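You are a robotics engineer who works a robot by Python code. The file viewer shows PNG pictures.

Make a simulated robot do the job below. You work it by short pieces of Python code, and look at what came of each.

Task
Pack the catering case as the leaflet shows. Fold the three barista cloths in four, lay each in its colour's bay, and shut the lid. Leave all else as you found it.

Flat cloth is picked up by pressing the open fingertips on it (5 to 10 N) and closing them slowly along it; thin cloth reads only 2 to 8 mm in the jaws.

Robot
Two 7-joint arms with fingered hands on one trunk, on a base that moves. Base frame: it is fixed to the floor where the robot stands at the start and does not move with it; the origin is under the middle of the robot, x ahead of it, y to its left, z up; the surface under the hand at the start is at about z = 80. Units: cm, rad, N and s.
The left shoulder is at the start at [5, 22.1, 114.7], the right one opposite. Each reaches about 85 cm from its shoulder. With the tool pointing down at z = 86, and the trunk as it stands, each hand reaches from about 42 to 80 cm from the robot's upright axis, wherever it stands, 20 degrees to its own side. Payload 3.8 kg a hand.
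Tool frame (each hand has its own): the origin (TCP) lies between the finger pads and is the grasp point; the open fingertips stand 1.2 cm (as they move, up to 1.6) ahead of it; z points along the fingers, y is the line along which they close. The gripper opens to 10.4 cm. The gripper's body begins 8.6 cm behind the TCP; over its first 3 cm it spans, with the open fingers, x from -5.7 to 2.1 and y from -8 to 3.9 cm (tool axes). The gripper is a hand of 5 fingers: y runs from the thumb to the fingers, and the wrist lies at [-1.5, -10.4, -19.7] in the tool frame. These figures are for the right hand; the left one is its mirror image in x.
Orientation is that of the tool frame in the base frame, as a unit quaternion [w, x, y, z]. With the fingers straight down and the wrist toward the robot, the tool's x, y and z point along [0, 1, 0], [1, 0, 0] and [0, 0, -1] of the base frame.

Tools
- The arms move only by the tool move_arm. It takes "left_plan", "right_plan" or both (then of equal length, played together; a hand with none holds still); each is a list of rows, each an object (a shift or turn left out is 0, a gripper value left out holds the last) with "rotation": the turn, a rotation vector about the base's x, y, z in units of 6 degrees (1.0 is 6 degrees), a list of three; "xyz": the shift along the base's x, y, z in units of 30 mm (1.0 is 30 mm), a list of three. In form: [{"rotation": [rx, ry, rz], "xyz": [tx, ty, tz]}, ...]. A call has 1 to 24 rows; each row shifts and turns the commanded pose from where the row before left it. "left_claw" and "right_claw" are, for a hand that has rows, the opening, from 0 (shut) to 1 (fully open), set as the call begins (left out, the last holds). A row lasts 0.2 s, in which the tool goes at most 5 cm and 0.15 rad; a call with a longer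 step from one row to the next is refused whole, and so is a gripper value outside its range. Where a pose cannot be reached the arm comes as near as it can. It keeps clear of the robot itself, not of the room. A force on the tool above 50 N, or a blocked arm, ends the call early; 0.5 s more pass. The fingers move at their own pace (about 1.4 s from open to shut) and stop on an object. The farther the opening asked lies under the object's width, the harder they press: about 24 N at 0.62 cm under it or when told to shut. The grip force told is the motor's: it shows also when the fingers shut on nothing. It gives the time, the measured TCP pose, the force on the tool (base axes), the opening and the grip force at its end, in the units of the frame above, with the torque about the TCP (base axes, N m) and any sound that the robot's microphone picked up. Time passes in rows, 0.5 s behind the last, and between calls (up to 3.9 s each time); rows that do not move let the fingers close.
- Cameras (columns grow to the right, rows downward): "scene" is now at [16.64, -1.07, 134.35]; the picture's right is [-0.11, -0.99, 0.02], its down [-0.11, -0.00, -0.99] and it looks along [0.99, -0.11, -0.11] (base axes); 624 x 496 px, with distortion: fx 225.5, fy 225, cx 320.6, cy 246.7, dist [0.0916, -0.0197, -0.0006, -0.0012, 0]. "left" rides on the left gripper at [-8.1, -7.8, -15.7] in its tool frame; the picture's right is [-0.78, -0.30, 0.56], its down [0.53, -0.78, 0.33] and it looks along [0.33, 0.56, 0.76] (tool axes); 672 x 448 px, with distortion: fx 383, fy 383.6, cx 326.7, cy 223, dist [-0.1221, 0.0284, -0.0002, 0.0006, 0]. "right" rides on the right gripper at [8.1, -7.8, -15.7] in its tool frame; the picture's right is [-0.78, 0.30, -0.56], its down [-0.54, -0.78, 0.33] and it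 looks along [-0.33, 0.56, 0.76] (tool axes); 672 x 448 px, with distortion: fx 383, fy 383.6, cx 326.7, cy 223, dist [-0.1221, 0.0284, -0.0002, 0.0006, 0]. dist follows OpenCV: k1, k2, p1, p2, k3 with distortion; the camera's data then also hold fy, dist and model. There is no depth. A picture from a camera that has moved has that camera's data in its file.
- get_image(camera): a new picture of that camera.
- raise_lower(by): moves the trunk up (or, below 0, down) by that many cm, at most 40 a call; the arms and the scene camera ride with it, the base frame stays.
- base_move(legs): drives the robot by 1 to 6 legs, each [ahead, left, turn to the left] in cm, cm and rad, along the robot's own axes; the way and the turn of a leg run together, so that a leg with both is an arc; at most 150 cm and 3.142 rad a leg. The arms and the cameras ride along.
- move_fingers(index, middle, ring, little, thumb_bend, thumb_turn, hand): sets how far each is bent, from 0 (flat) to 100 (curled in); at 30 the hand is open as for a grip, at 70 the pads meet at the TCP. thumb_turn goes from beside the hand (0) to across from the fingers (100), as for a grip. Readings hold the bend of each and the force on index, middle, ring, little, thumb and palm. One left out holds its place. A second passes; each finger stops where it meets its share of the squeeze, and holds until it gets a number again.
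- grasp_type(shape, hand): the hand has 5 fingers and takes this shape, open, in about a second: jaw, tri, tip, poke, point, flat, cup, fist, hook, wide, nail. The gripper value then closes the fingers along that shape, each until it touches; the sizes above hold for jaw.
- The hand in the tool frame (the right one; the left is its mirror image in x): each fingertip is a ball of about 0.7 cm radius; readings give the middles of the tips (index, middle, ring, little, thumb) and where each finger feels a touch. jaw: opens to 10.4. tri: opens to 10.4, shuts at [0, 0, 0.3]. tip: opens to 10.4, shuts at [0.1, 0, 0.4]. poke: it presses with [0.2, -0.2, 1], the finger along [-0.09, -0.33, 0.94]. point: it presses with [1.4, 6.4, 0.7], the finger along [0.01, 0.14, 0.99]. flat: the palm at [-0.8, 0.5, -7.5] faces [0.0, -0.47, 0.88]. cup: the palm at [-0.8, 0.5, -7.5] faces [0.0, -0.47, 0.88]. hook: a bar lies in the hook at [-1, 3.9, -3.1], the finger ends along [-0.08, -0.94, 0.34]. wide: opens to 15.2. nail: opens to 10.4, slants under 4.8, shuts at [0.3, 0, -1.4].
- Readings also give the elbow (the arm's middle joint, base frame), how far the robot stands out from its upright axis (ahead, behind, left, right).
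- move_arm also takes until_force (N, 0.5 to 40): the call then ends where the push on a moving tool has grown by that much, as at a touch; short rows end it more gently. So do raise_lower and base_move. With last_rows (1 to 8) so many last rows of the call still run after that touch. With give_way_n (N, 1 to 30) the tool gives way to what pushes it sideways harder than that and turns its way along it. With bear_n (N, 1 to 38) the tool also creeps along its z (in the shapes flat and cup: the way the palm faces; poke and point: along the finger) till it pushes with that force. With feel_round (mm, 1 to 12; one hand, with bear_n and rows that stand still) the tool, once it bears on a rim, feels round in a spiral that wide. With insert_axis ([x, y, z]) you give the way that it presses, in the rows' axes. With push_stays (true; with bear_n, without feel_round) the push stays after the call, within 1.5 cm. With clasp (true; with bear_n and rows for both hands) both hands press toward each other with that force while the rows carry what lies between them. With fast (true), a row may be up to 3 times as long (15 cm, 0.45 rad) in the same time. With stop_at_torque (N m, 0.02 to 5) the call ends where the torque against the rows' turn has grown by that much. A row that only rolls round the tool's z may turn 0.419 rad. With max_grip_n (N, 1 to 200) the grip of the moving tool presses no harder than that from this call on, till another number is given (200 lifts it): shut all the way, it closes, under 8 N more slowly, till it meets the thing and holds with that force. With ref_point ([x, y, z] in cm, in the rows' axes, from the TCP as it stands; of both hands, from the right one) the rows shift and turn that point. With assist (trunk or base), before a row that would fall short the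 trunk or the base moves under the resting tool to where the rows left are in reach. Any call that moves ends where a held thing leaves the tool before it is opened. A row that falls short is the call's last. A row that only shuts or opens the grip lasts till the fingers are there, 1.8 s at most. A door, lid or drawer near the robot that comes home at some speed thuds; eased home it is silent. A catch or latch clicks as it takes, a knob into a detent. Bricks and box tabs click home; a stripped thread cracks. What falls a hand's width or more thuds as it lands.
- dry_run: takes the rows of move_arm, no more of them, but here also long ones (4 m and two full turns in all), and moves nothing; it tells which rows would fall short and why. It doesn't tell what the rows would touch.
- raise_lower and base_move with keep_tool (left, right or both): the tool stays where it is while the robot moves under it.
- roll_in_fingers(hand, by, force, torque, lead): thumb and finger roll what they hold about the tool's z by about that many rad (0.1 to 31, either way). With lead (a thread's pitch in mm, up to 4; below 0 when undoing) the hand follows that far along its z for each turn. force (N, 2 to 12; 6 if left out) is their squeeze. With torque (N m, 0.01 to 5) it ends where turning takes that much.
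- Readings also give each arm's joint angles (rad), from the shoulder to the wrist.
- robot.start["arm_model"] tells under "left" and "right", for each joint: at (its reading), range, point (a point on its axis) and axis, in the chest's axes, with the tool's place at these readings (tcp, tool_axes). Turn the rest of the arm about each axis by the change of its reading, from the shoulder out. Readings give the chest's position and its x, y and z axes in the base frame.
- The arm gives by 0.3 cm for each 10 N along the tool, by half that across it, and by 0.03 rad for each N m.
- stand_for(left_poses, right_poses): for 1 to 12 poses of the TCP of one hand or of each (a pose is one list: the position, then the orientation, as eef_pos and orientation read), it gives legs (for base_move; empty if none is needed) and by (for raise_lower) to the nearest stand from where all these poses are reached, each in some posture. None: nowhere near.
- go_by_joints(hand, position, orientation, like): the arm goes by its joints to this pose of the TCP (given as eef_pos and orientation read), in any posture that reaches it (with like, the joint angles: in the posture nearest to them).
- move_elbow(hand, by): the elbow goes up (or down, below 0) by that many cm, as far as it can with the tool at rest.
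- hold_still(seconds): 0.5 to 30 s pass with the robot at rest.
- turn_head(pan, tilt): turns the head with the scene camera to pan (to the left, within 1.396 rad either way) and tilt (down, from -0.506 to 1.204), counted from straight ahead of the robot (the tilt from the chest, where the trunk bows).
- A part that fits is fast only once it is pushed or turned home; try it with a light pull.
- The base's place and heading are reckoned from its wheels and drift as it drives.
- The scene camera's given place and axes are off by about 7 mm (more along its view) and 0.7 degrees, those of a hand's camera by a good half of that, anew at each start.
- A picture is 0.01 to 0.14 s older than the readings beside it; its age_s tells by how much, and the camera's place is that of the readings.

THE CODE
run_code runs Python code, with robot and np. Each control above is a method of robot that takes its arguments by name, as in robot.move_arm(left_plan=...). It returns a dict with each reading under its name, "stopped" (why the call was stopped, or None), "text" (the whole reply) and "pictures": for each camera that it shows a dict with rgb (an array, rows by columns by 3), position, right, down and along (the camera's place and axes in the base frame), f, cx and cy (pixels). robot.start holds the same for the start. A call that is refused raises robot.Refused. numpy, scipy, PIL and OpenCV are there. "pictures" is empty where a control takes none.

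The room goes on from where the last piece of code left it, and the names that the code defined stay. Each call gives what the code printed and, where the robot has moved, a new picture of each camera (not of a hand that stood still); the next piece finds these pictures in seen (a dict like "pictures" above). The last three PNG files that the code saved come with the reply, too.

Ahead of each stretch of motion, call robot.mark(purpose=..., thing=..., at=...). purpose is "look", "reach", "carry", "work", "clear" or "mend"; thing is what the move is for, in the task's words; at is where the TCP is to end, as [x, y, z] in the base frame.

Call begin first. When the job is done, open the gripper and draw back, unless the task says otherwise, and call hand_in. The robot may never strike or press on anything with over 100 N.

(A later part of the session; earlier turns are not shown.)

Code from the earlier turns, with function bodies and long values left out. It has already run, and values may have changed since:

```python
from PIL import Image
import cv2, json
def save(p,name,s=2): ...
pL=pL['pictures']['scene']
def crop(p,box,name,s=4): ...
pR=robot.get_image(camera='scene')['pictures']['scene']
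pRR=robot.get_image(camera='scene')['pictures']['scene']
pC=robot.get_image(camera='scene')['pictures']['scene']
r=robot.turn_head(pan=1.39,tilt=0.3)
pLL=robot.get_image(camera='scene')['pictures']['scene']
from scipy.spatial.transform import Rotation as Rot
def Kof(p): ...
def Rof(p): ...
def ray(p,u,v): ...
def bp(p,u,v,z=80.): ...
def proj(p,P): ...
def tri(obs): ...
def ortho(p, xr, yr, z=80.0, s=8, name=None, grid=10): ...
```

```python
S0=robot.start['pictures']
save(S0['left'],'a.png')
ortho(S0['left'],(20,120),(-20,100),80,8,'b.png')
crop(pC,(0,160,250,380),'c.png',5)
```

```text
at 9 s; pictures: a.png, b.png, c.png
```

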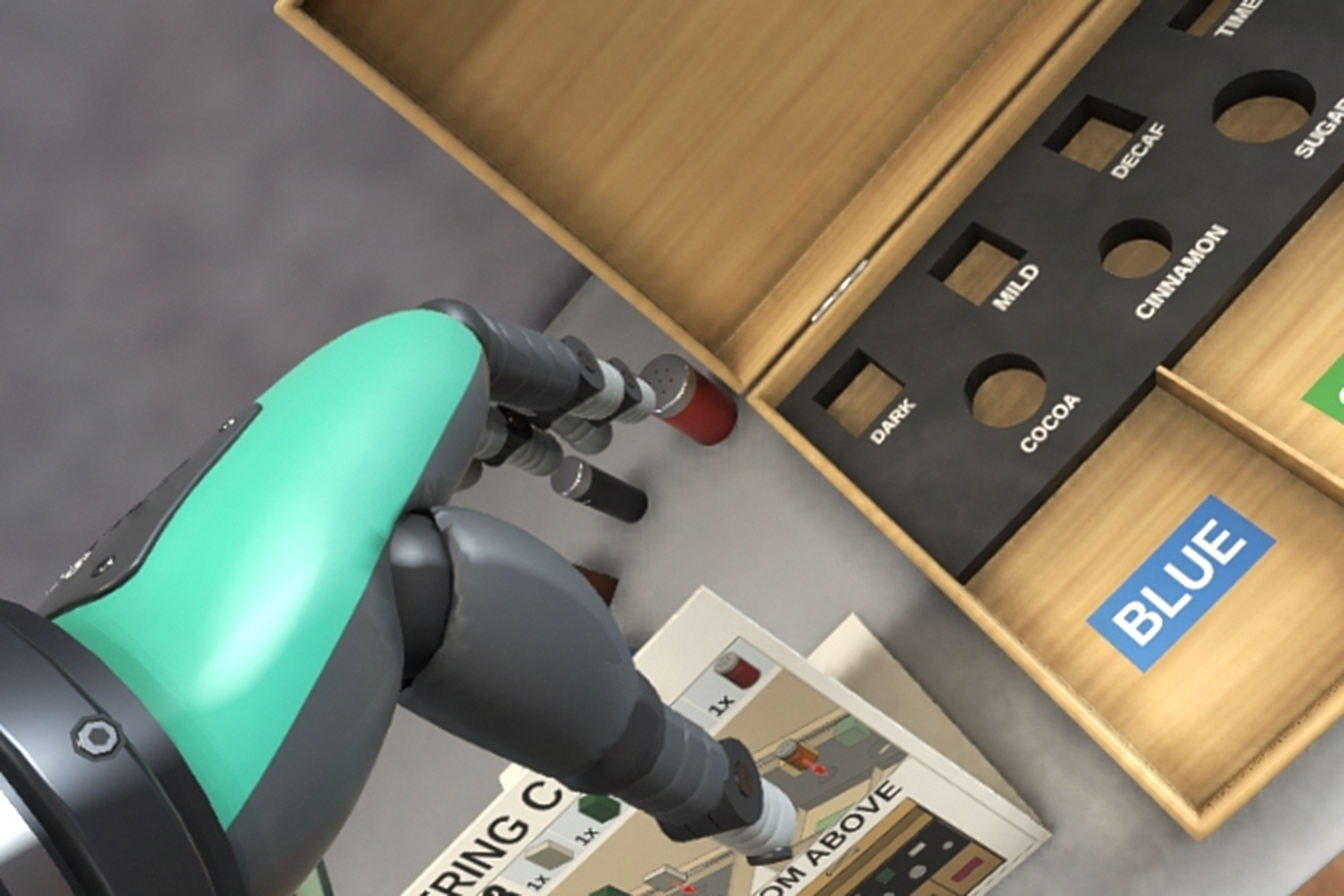

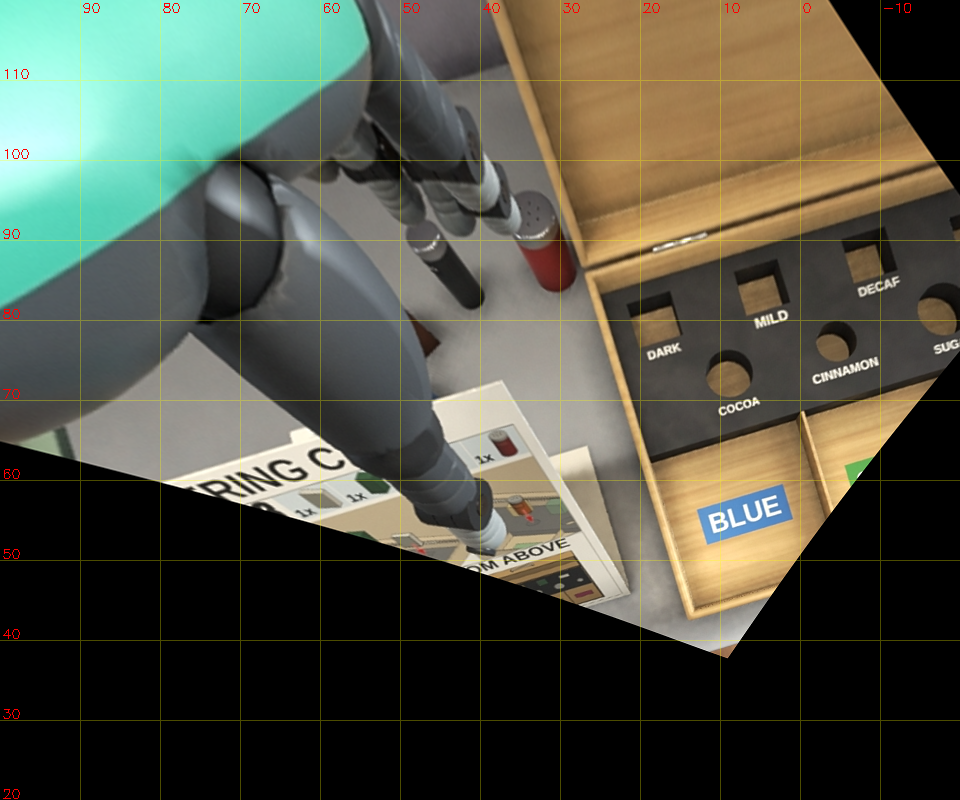

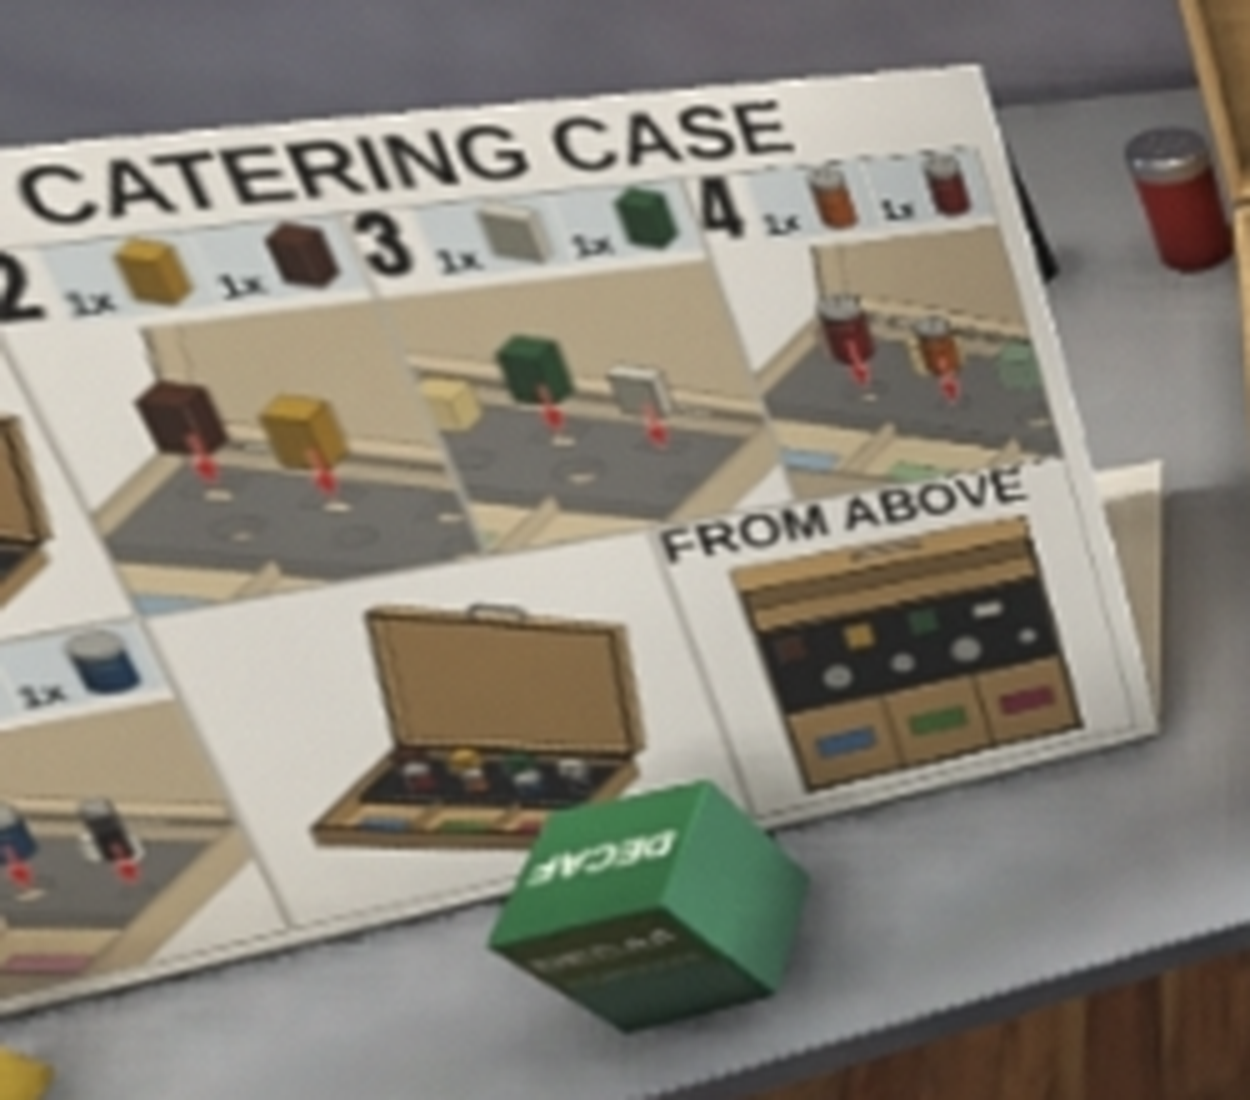

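```python
print(tri([(pC,393/2,347/2),(pL,180+1036/5,160+154/5),(S0['left'],700/2,587/2)]))
print(tri([(pC,407/2,62/2),(S0['scene'],201,250),(S0['left'],275/2,8/2)]))
print(tri([(pC,845/2,58/2),(S0['scene'],362,247),(pR,330/2,113/2)]))
TH=0.279
RT=Rot.from_euler('z',TH).as_matrix()
def T2B(P): return RT@np.array(P,float)
def B2T(P): return RT.T@np.array(P,float)
LAST={}
def upd(r):
    LAST.update({k:v for k,v in r.items() if k not in('pictures',)}); return r
upd(r)
def leg_to(X,Y,h=0.):
    x,y,hd=LAST['robot x, y, heading']; t=T2B([X,Y,0]); dth=TH+h-hd
    d=Rot.from_euler('z',-(hd+dth/2)).as_matrix()@np.array([t[0]-x,t[1]-y,0])
    k=1 if abs(dth)<1e-4 else (dth/2)/np.sin(dth/2)
    return [float(d[0]*k),float(d[1]*k),float(dth)]
def st(r,h=None):
    upd(r)
    x,y,hd=r['robot x, y, heading']
    print('t',r['clock'],'stopped:',r['stopped'],'| base T',np.round(B2T([x,y,0])[:2],1),round(hd-TH,3),'chest',np.round(B2T(r['chest position']),1))
    for s in (['left','right'] if h is None else [h]):
        print(' ',s,'T',np.round(B2T(r[s+'_eef_pos']),2),'F',np.round(B2T(r[s+'_force']),1),'tq',r[s+'_torque'],'gap',r[s+'_finger_gap'],'grip',r[s+'_grip_force'],'ff',r[s+'_finger forces'],'elb',np.round(B2T(r[s+'_elbow']),0))
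    for l in r['text'].split('\n'):
        if not any(l.startswith(k) for k in ('clock','left_','right_','trunk travel','robot x','stands out','chest','head pan')): print('  >',l)
robot.mark(purpose="look",thing="parts behind the leaflet",at=[34,80,135])
r=robot.turn_head(pan=0.0,tilt=0.62)
r=robot.base_move(legs=[leg_to(0,50)]);st(r)
r=robot.raise_lower(by=18);st(r)
print(r['text'])
p1=robot.get_image(camera='scene')['pictures']['scene'];save(p1,'a.png')
```

```text
(array([ 60.2589535 ,  25.07919882, 106.16266761]), [array([ 0.5, -0.3]), array([-2.6, -0.7]), array([ 5. , -3.1])])
(array([ 90.20481898,  27.34350248, 125.46380923]), [array([-2.3,  0.7]), array([ 0.2, -0.8]), array([ 3.8, -3.1])])
(array([ 95.64195289, -25.20978958, 125.88017743]), [array([-0.4,  0.4]), array([ 0.7, -0.4]), array([-0.7,  0.3])])
t 14.2 stopped: None | base T [ 0.1 50.2] 0.003 chest [  1.3  49.9 115.2]
  left T [ 54.92  70.62 119.22] F [-0.1 -0.2  0.2] tq [0.01, 0.01, -0.01] gap 10.37 grip 0.1 ff [0.0, 0.1, 0.0, 0.1, 0.0, 0.0] elb [ 30.  87. 113.]
  right T [ 47.    32.54 125.65] F [ 0.2 -1.3 -0.3] tq [0.0, 0.02, 0.0] gap 10.37 grip 0.0 ff [0.0, 0.1, 0.0, 0.0, 0.0, 0.0] elb [ 27.  10. 122.]
t 16.9 stopped: None | base T [ 0.1 50.2] 0.003 chest [ -2.5  50.1 133.5]
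  left T [ 54.98  70.69 137.17] F [ 0.9  0.1 -0.7] tq [0.01, 0.04, -0.02] gap 10.37 grip 0.1 ff [0.1, 0.0, 0.0, 0.1, 0.0, 0.0] elb [ 28.  84. 131.]
  right T [ 47.05  32.73 143.62] F [0.4 0.2 0.2] tq [-0.01, 0.01, -0.01] gap 10.37 grip 0.1 ff [0.0, 0.0, 0.1, 0.0, 0.1, 0.1] elb [ 23.  10. 142.]
clock: 16.9
left_eef_pos: [33.39, 83.1, 137.17]
left_orientation: [0.0, 0.602, 0.799, -0.002]
left_force: [0.8, 0.3, -0.7]
left_torque: [0.01, 0.04, -0.02]
left_finger_gap: 10.37
left_grip_force: 0.1
left_shape: jaw
left_bend: [30.0, 30.0, 30.0, 30.0, 30.0, 97.0]
left_finger forces: [0.1, 0.0, 0.0, 0.1, 0.0, 0.0]
left_fingertips: [[-0.68, 5.79, 0.27], [1.13, 5.91, 0.39], [2.74, 6.05, -0.03], [4.35, 5.77, -1.94], [-0.02, -5.88, 0.18]]
left_joint angles: [1.375, 0.454, -0.476, 1.524, 0.712, -1.988, 0.443]
left_elbow: [4.11, 88.15, 130.96]
right_eef_pos: [36.22, 44.42, 143.62]
right_orientation: [-0.001, 0.601, 0.799, -0.002]
right_force: [0.3, 0.3, 0.2]
right_torque: [-0.01, 0.01, -0.01]
right_finger_gap: 10.37
right_grip_force: 0.1
right_shape: jaw
right_bend: [30.0, 30.0, 30.0, 30.0, 30.0, 97.0]
right_finger forces: [0.0, 0.0, 0.1, 0.0, 0.1, 0.1]
right_fingertips: [[0.59, 5.79, 0.27], [-1.11, 5.86, 0.39], [-2.81, 5.89, -0.01], [-4.27, 5.71, -1.89], [0.05, -5.96, 0.29]]
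right_joint angles: [1.881, 0.74, -1.044, 1.66, -1.803, 1.878, -2.325]
right_elbow: [19.72, 16.33, 141.72]
trunk travel left (down, up): [-40.5, 5.1]
robot x, y, heading: [-13.69, 48.26, 0.282]
stands out: [62.3, 35.3, 41.3, 47.8]
chest position: [-16.15, 47.46, 133.51]
chest axes: [[0.9612, 0.2756, -0.0086], [-0.2756, 0.9613, 0.0], [0.0083, 0.0023, 1.0]]
head pan, tilt: [0.0, 0.618]
at 17 s; pictures: scene, right, left, a.png
```

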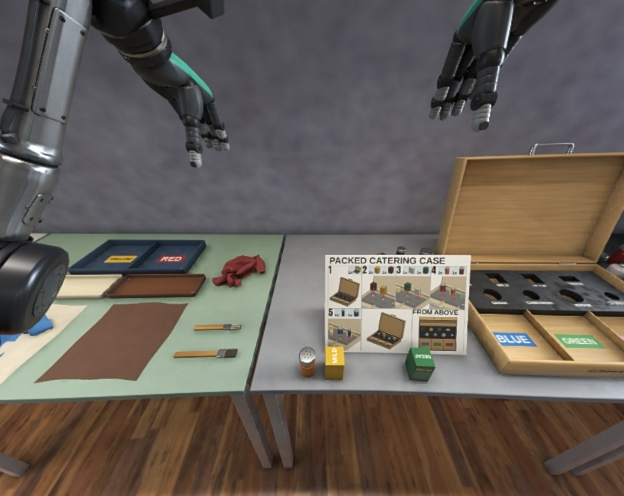

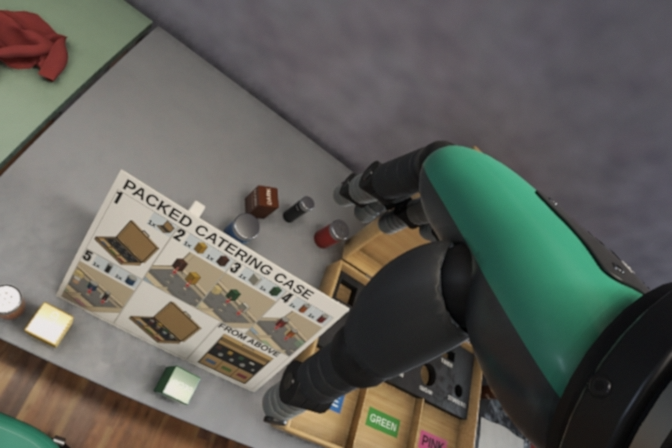

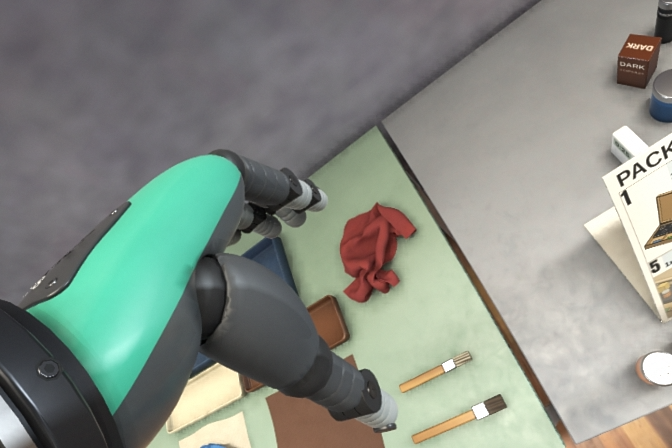

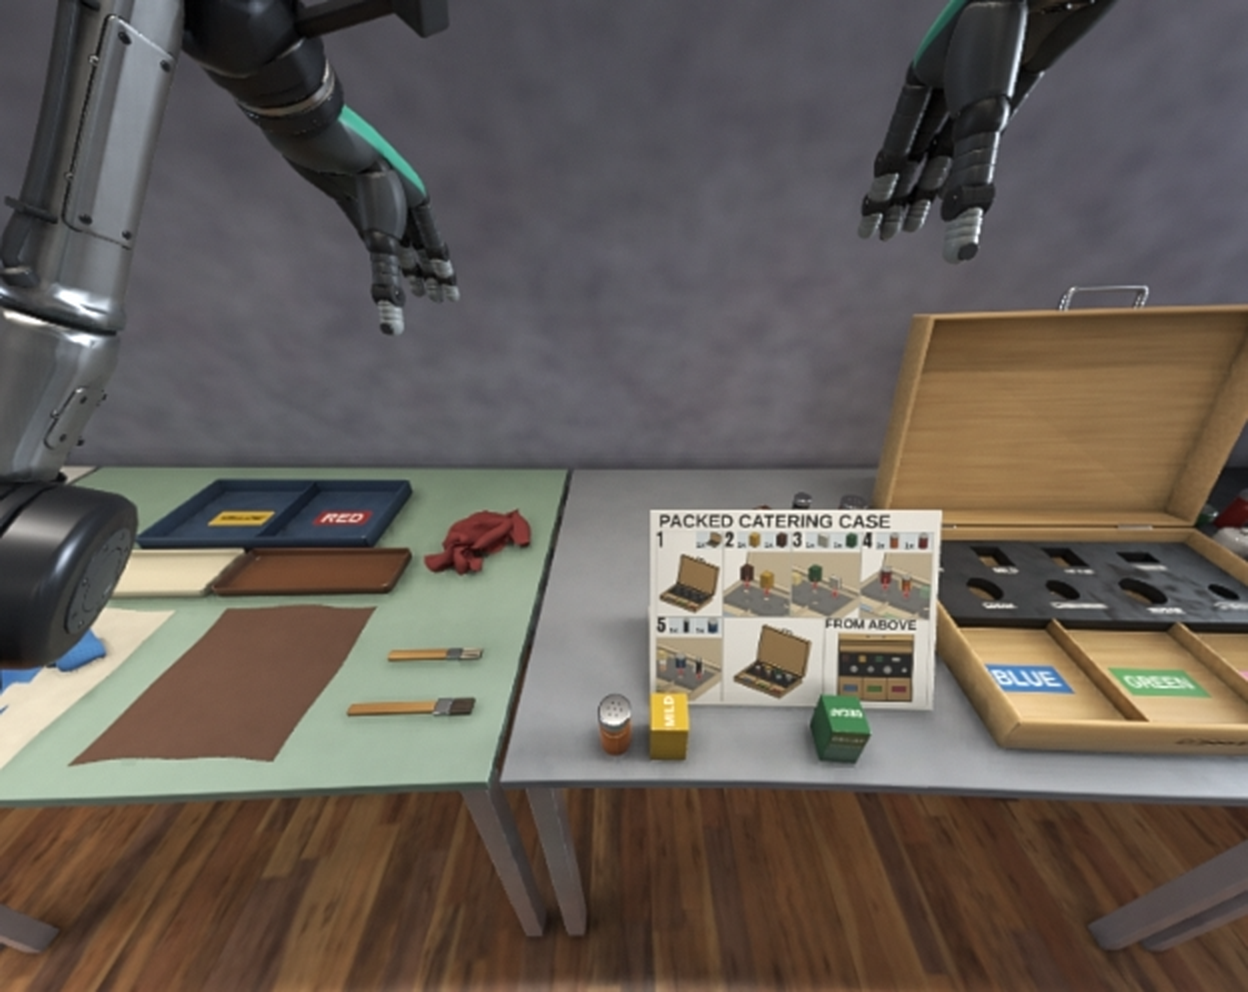

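```python
def tp(p):
    q=dict(p)
    for k in('position','right','down','along'): q[k]=B2T(p[k])
    return q
def pic(cam): return tp(robot.get_image(camera=cam)['pictures'][cam])
s1=tp(p1); l1=pic('left'); r1=pic('right')
tC,tL,tR,tLL=tp(pC),tp(pL),tp(pR),tp(pLL); s0=tp(S0['scene']); l0=tp(S0['left']); r0=tp(S0['right'])
ortho(s1,(30,125),(-60,150),80,6,'a.png')
save(r1,'b.png');save(l1,'c.png')
```

```text
at 17 s; pictures: a.png, b.png, c.png
```

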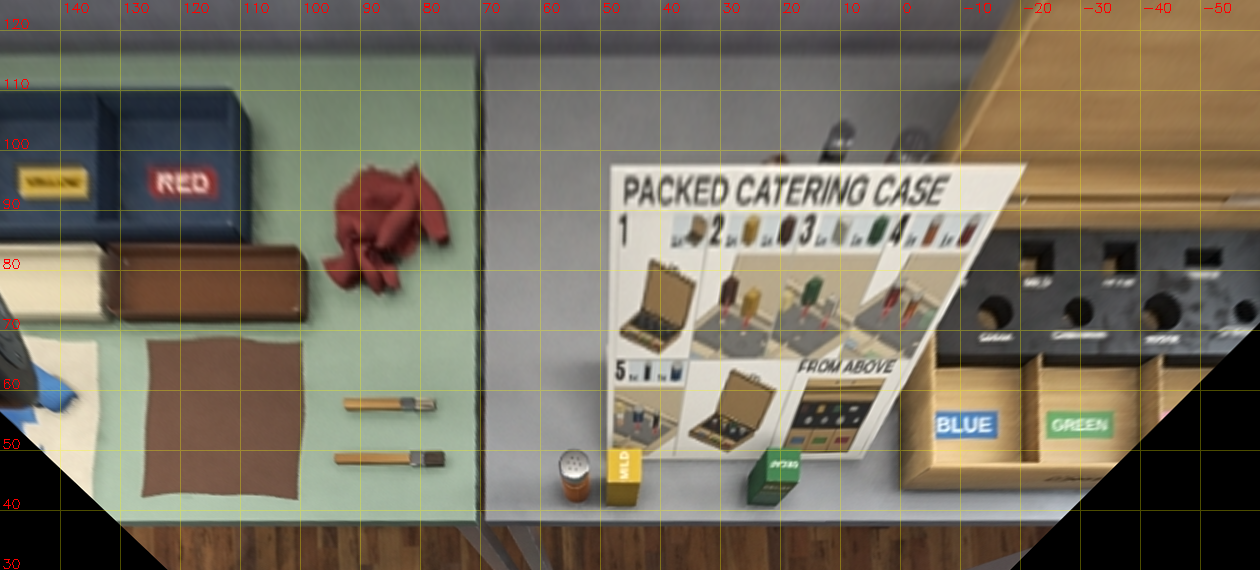

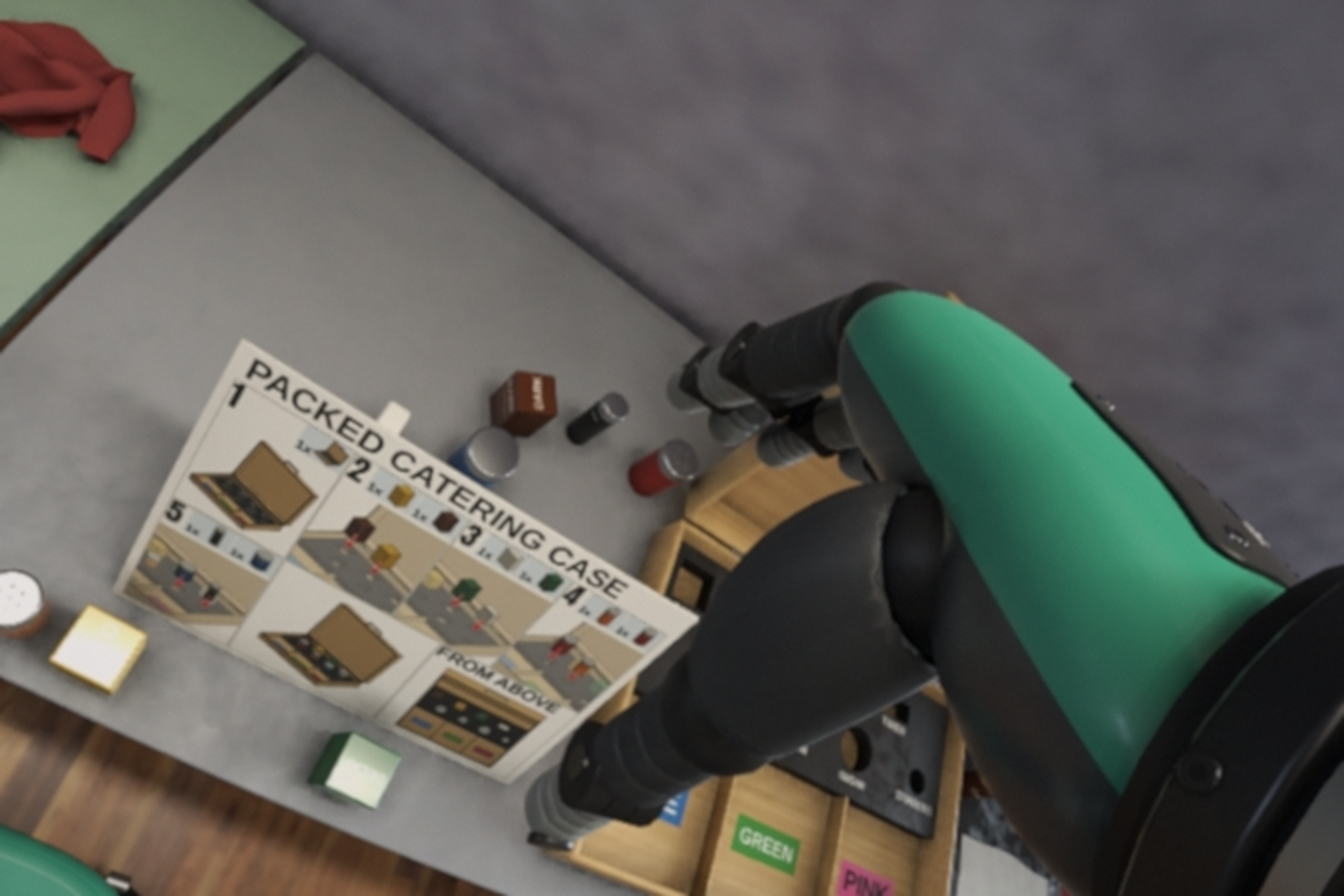

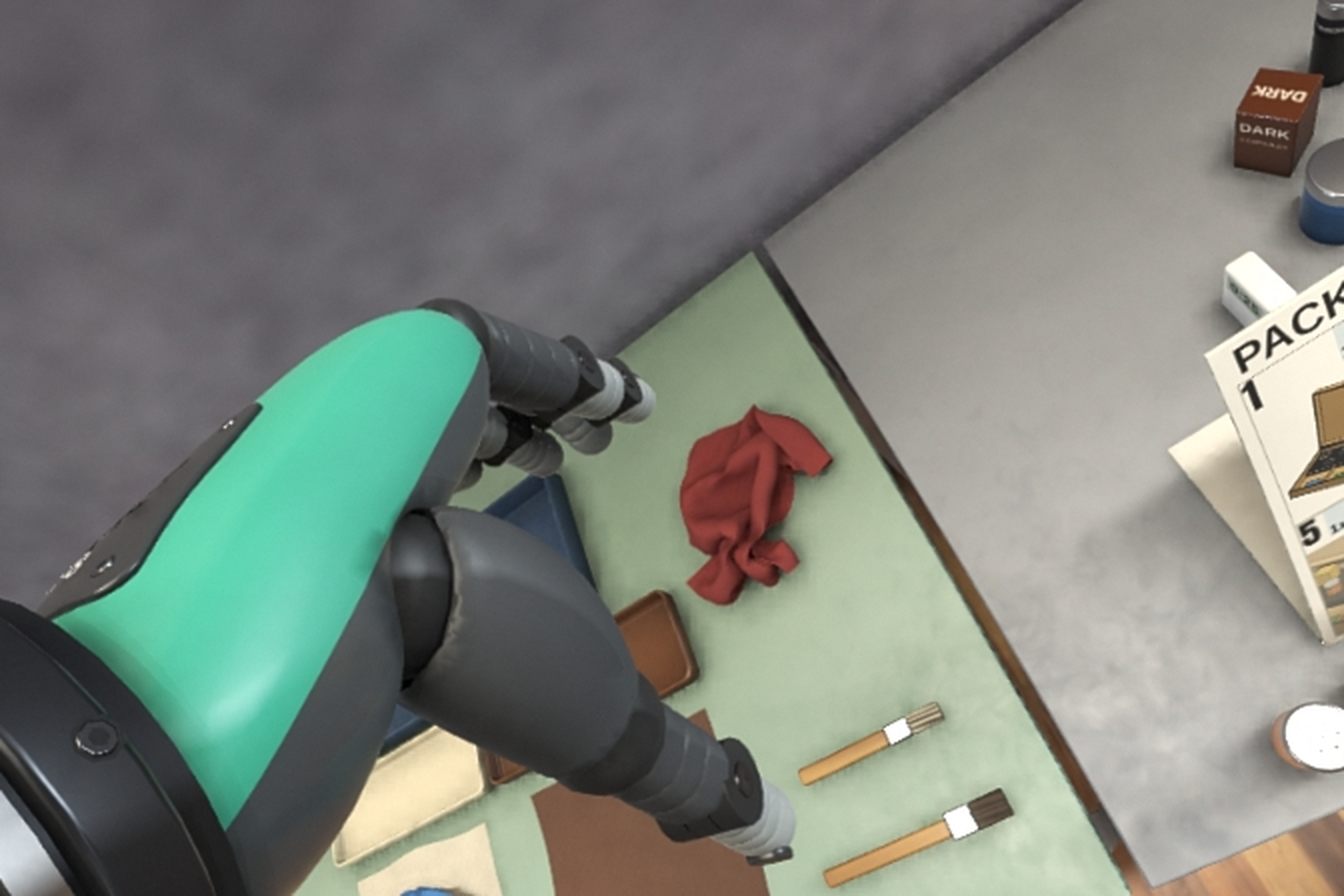

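```python
import os,time
print(os.cpu_count())
from scipy.optimize import least_squares
VIEWS={}  # name: (pic, cam, stand)
for n,p,c,s in [('s0',s0,'scene',0),('tL',tL,'scene',0),('tR',tR,'scene',0),('tC',tC,'scene',0),('tLL',tLL,'scene',0),('tRR',tp(pRR),'scene',0),('l0',l0,'left',0),('r0',r0,'right',0),('s1',s1,'scene',1),('l1',l1,'left',1),('r1',r1,'right',1)]:
    VIEWS[n]=(p,c,s)
ortho(l0,(40,100),(-60,30),83,14,'a.png',grid=5)
ortho(r0,(40,100),(-65,25),83,14,'b.png',grid=5)
ortho(s1,(40,100),(-65,25),83,14,'c.png',grid=5);
```

```text
2
at 17 s; pictures: a.png, b.png, c.png
```

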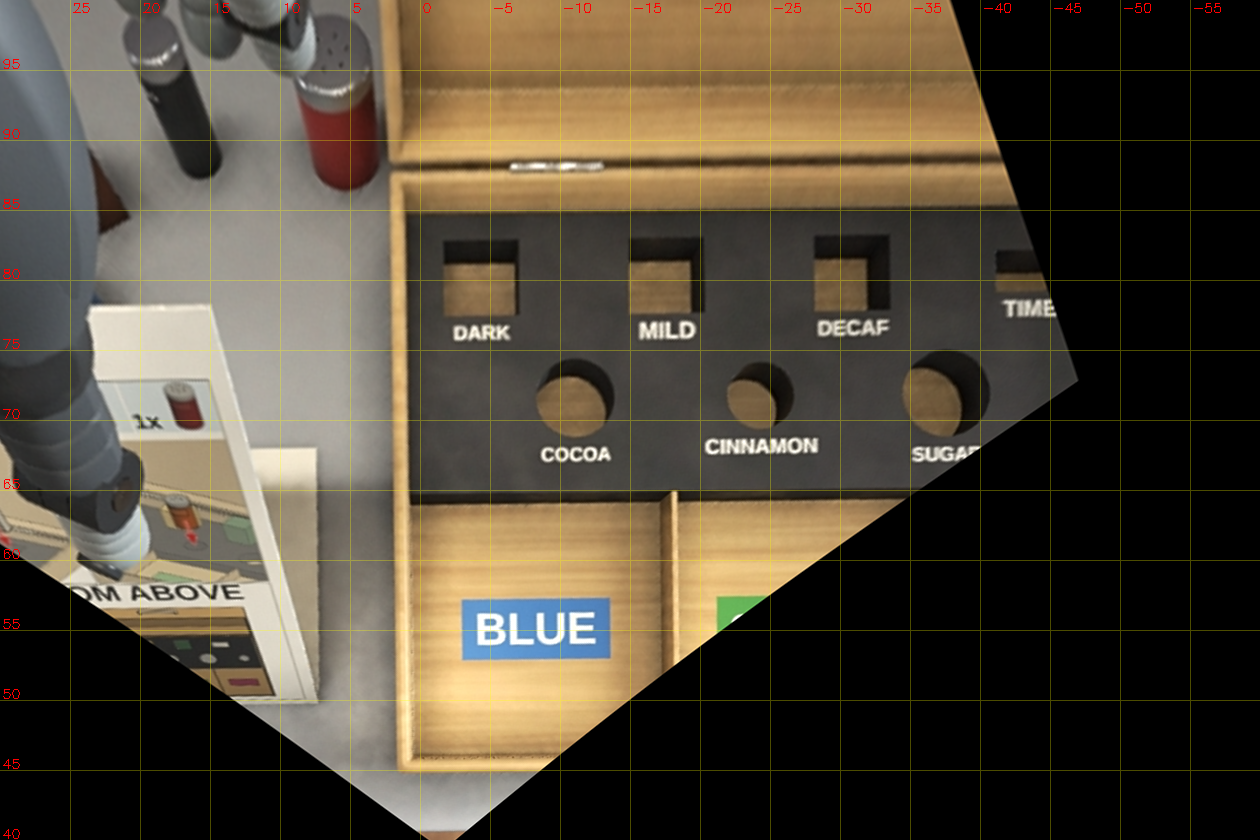

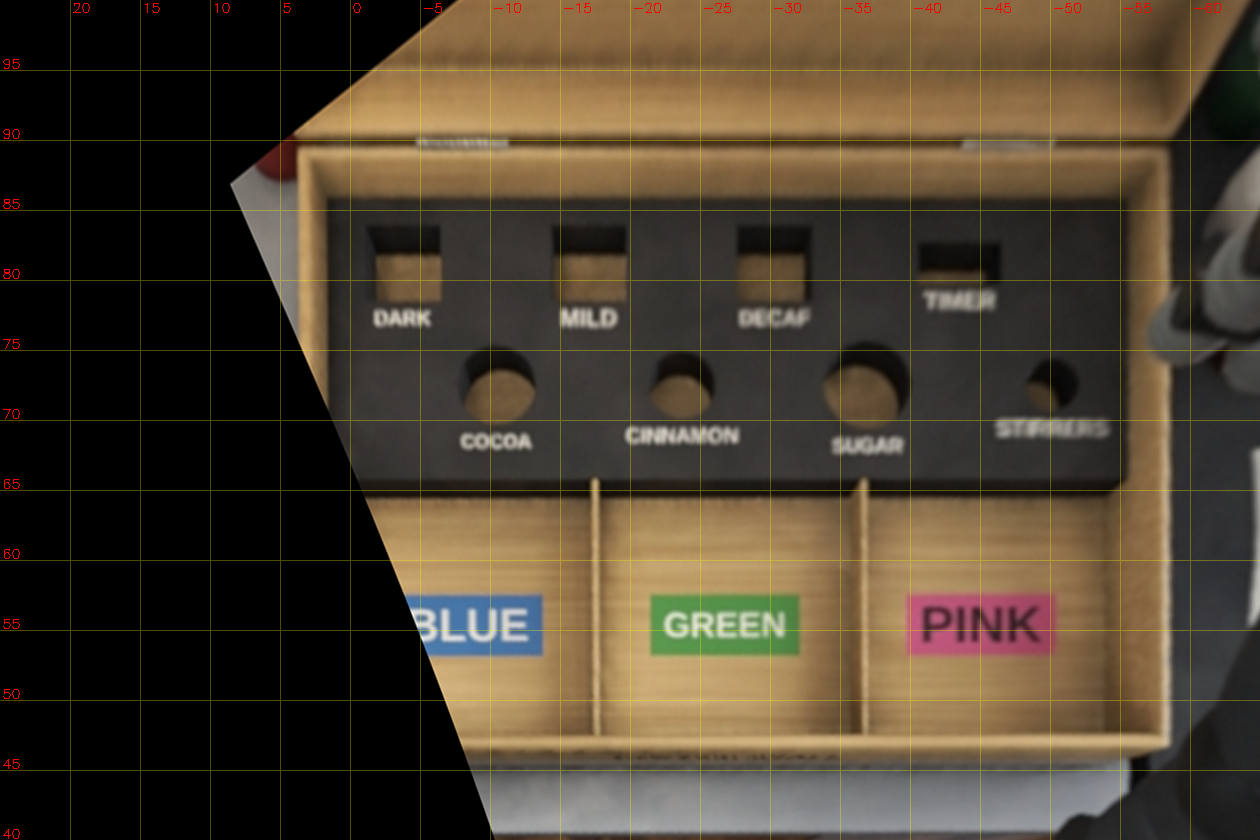

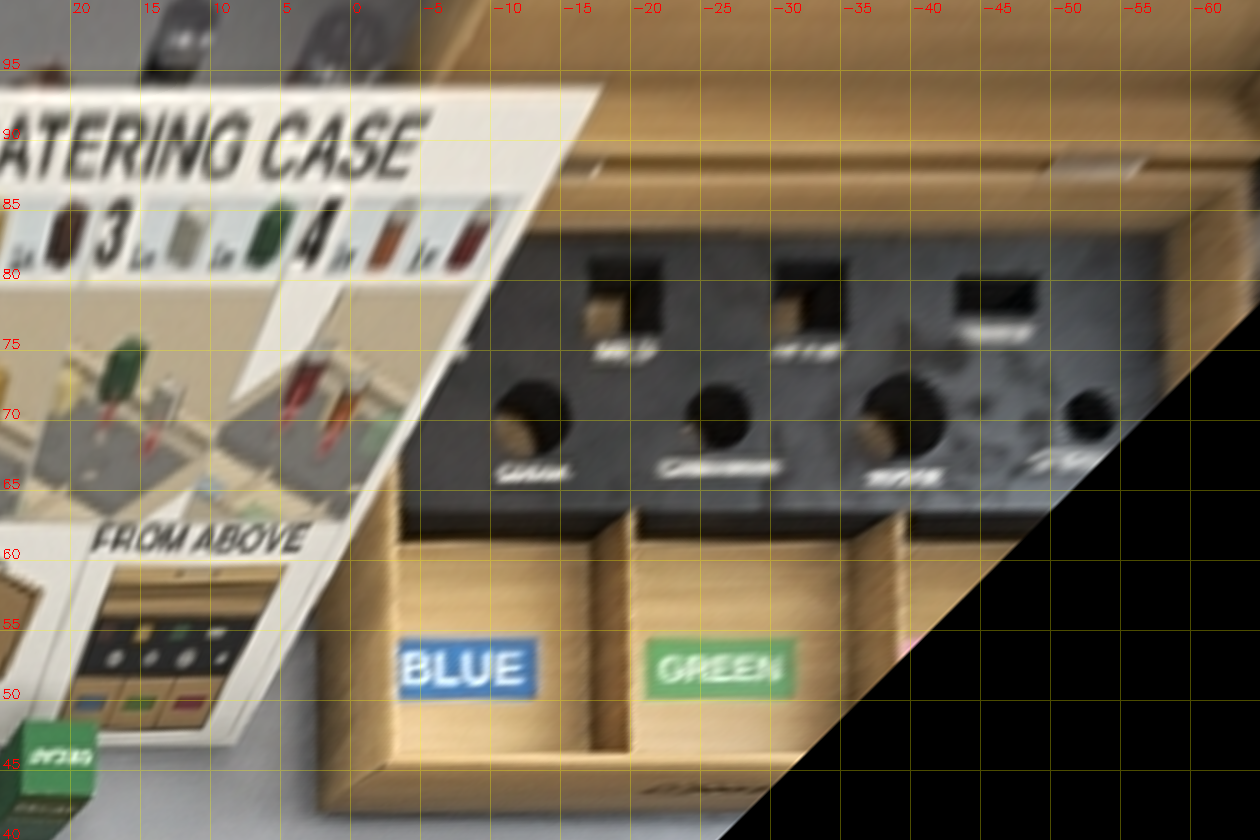

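```python
CAL={'scene':np.zeros(6),'left':np.zeros(6),'right':np.zeros(6)}
STAND={0:np.zeros(3),1:np.zeros(3)}
STANDXY={0:np.array([0,0.]),1:np.array([0.1,50.2])}
def cor(p,cam,stand=None,cal=None,sd=None):
    c=CAL[cam] if cal is None else cal
    R=Rof(p).T  # cam->world
    pos=np.array(p['position'])+R@c[3:]
    R=R@Rot.from_rotvec(c[:3]).as_matrix()
    if stand is not None:
        s=STAND[stand] if sd is None else sd
        Rs=Rot.from_euler('z',s[2]).as_matrix(); o=np.r_[STANDXY[stand],0]
        pos=Rs@(pos-o)+o+np.r_[s[:2],0]; R=Rs@R
    q=dict(p);q['position']=pos;q['right'],q['down'],q['along']=R.T
    return q
def V(n): return cor(*VIEWS[n])
def patch(p,c,e1,e2,w,h,s):
    W=int(w*s);H=int(h*s)
    a=(np.arange(W)-(W-1)/2)/s;b=(np.arange(H)-(H-1)/2)/s
    P=c[None,None]+a[None,:,None]*e1+b[:,None,None]*e2
    uv=proj(p,P.reshape(-1,3)).astype(np.float32)
    hh,ww=p['rgb'].shape[:2]
    ok=((uv[:,0]>0)&(uv[:,0]<ww-1)&(uv[:,1]>0)&(uv[:,1]<hh-1)).mean()
    g=cv2.remap(p['rgb'],uv[:,0].reshape(H,W),uv[:,1].reshape(H,W),cv2.INTER_CUBIC)
    return g,ok
def gray(g,sig=1.5): return cv2.GaussianBlur(cv2.cvtColor(g,cv2.COLOR_RGB2GRAY).astype(np.float32),(0,0),sig)
def match(f,p,pref,cref,rng=2.5,s=10):
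    t,ok=patch(pref,cref,f['e1'],f['e2'],f['w'],f['h'],s)
    g,ok2=patch(p,f['c'],f['e1'],f['e2'],f['w']+2*rng,f['h']+2*rng,s)
    _,ok3=patch(p,f['c'],f['e1'],f['e2'],f['w'],f['h'],2)
    if ok3<0.97: return None
    m=cv2.matchTemplate(gray(g),gray(t,2.),cv2.TM_CCOEFF_NORMED)
    i,j=np.unravel_index(m.argmax(),m.shape)
    if i in(0,m.shape[0]-1) or j in (0,m.shape[1]-1): return None
    dj=0.5*(m[i,j-1]-m[i,j+1])/(m[i,j-1]-2*m[i,j]+m[i,j+1]);di=0.5*(m[i-1,j]-m[i+1,j])/(m[i-1,j]-2*m[i,j]+m[i+1,j])
    P=f['c']+f['e1']*(j+dj-(m.shape[1]-1)/2)/s+f['e2']*(i+di-(m.shape[0]-1)/2)/s
    return proj(p,P)[0],float(m[i,j])
FE={}
ex,ey,ez=np.eye(3)
def addf(n,ref,c,w,h,e1=-ey,e2=-ex,z=None):
    p=V(ref);uv=proj(p,c)[0]
    if z is not None: c=bp(p,*uv,z)
    FE[n]=dict(c=np.array(c,float),e1=np.array(e1,float),e2=np.array(e2,float),w=w,h=h,ref=ref,uv=uv,obs={ref:uv})
for n,ref,c,w in [('dark','l0',(76.3,-4.4),6),('mild','l0',(76.4,-17.6),6),('decaf','l0',(76.6,-30.9),7),('cocoa','l0',(67.6,-11.1),7),('cinn','l0',(68.2,-24.4),10),('timer','r0',(78.5,-43.5),7),('sugar','r0',(68.2,-37),7),('stir','r0',(69.4,-50.1),9.5)]:
    addf(n,ref,[c[0],c[1],83],w,2.4,z=84.4)
addf('blue','l0',[55.1,-8.3,83],12,6,z=80.8);addf('green','r0',[55.4,-26.8,83],12.5,6.5,z=80.8);addf('pink','r0',[55.4,-45.1,83],12.5,6.5,z=80.8)
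# leaflet plane
lb=np.array([49.3,7.0,80.3]);lt=np.array([64.8,7.3,106.1]);up=(lt-lb);up[1]=0;LL=np.linalg.norm(up);up/=LL;print(LL,up)
g,_=patch(V('r1'),np.array([49.3,27.5,80.3])+up*15,-ey,-up,48,36,20);Image.fromarray(g).save('a.png')
g,_=patch(V('s1'),np.array([49.3,27.5,80.3])+up*15,-ey,-up,48,36,20);Image.fromarray(g).save('b.png')
g,_=patch(V('tC'),np.array([49.3,27.5,80.3])+up*15,-ey,-up,48,36,20);Image.fromarray(g).save('c.png')
```

```text
30.09800657850948 [0.51498427 0.         0.85719963]
at 17 s; pictures: a.png, b.png, c.png
```

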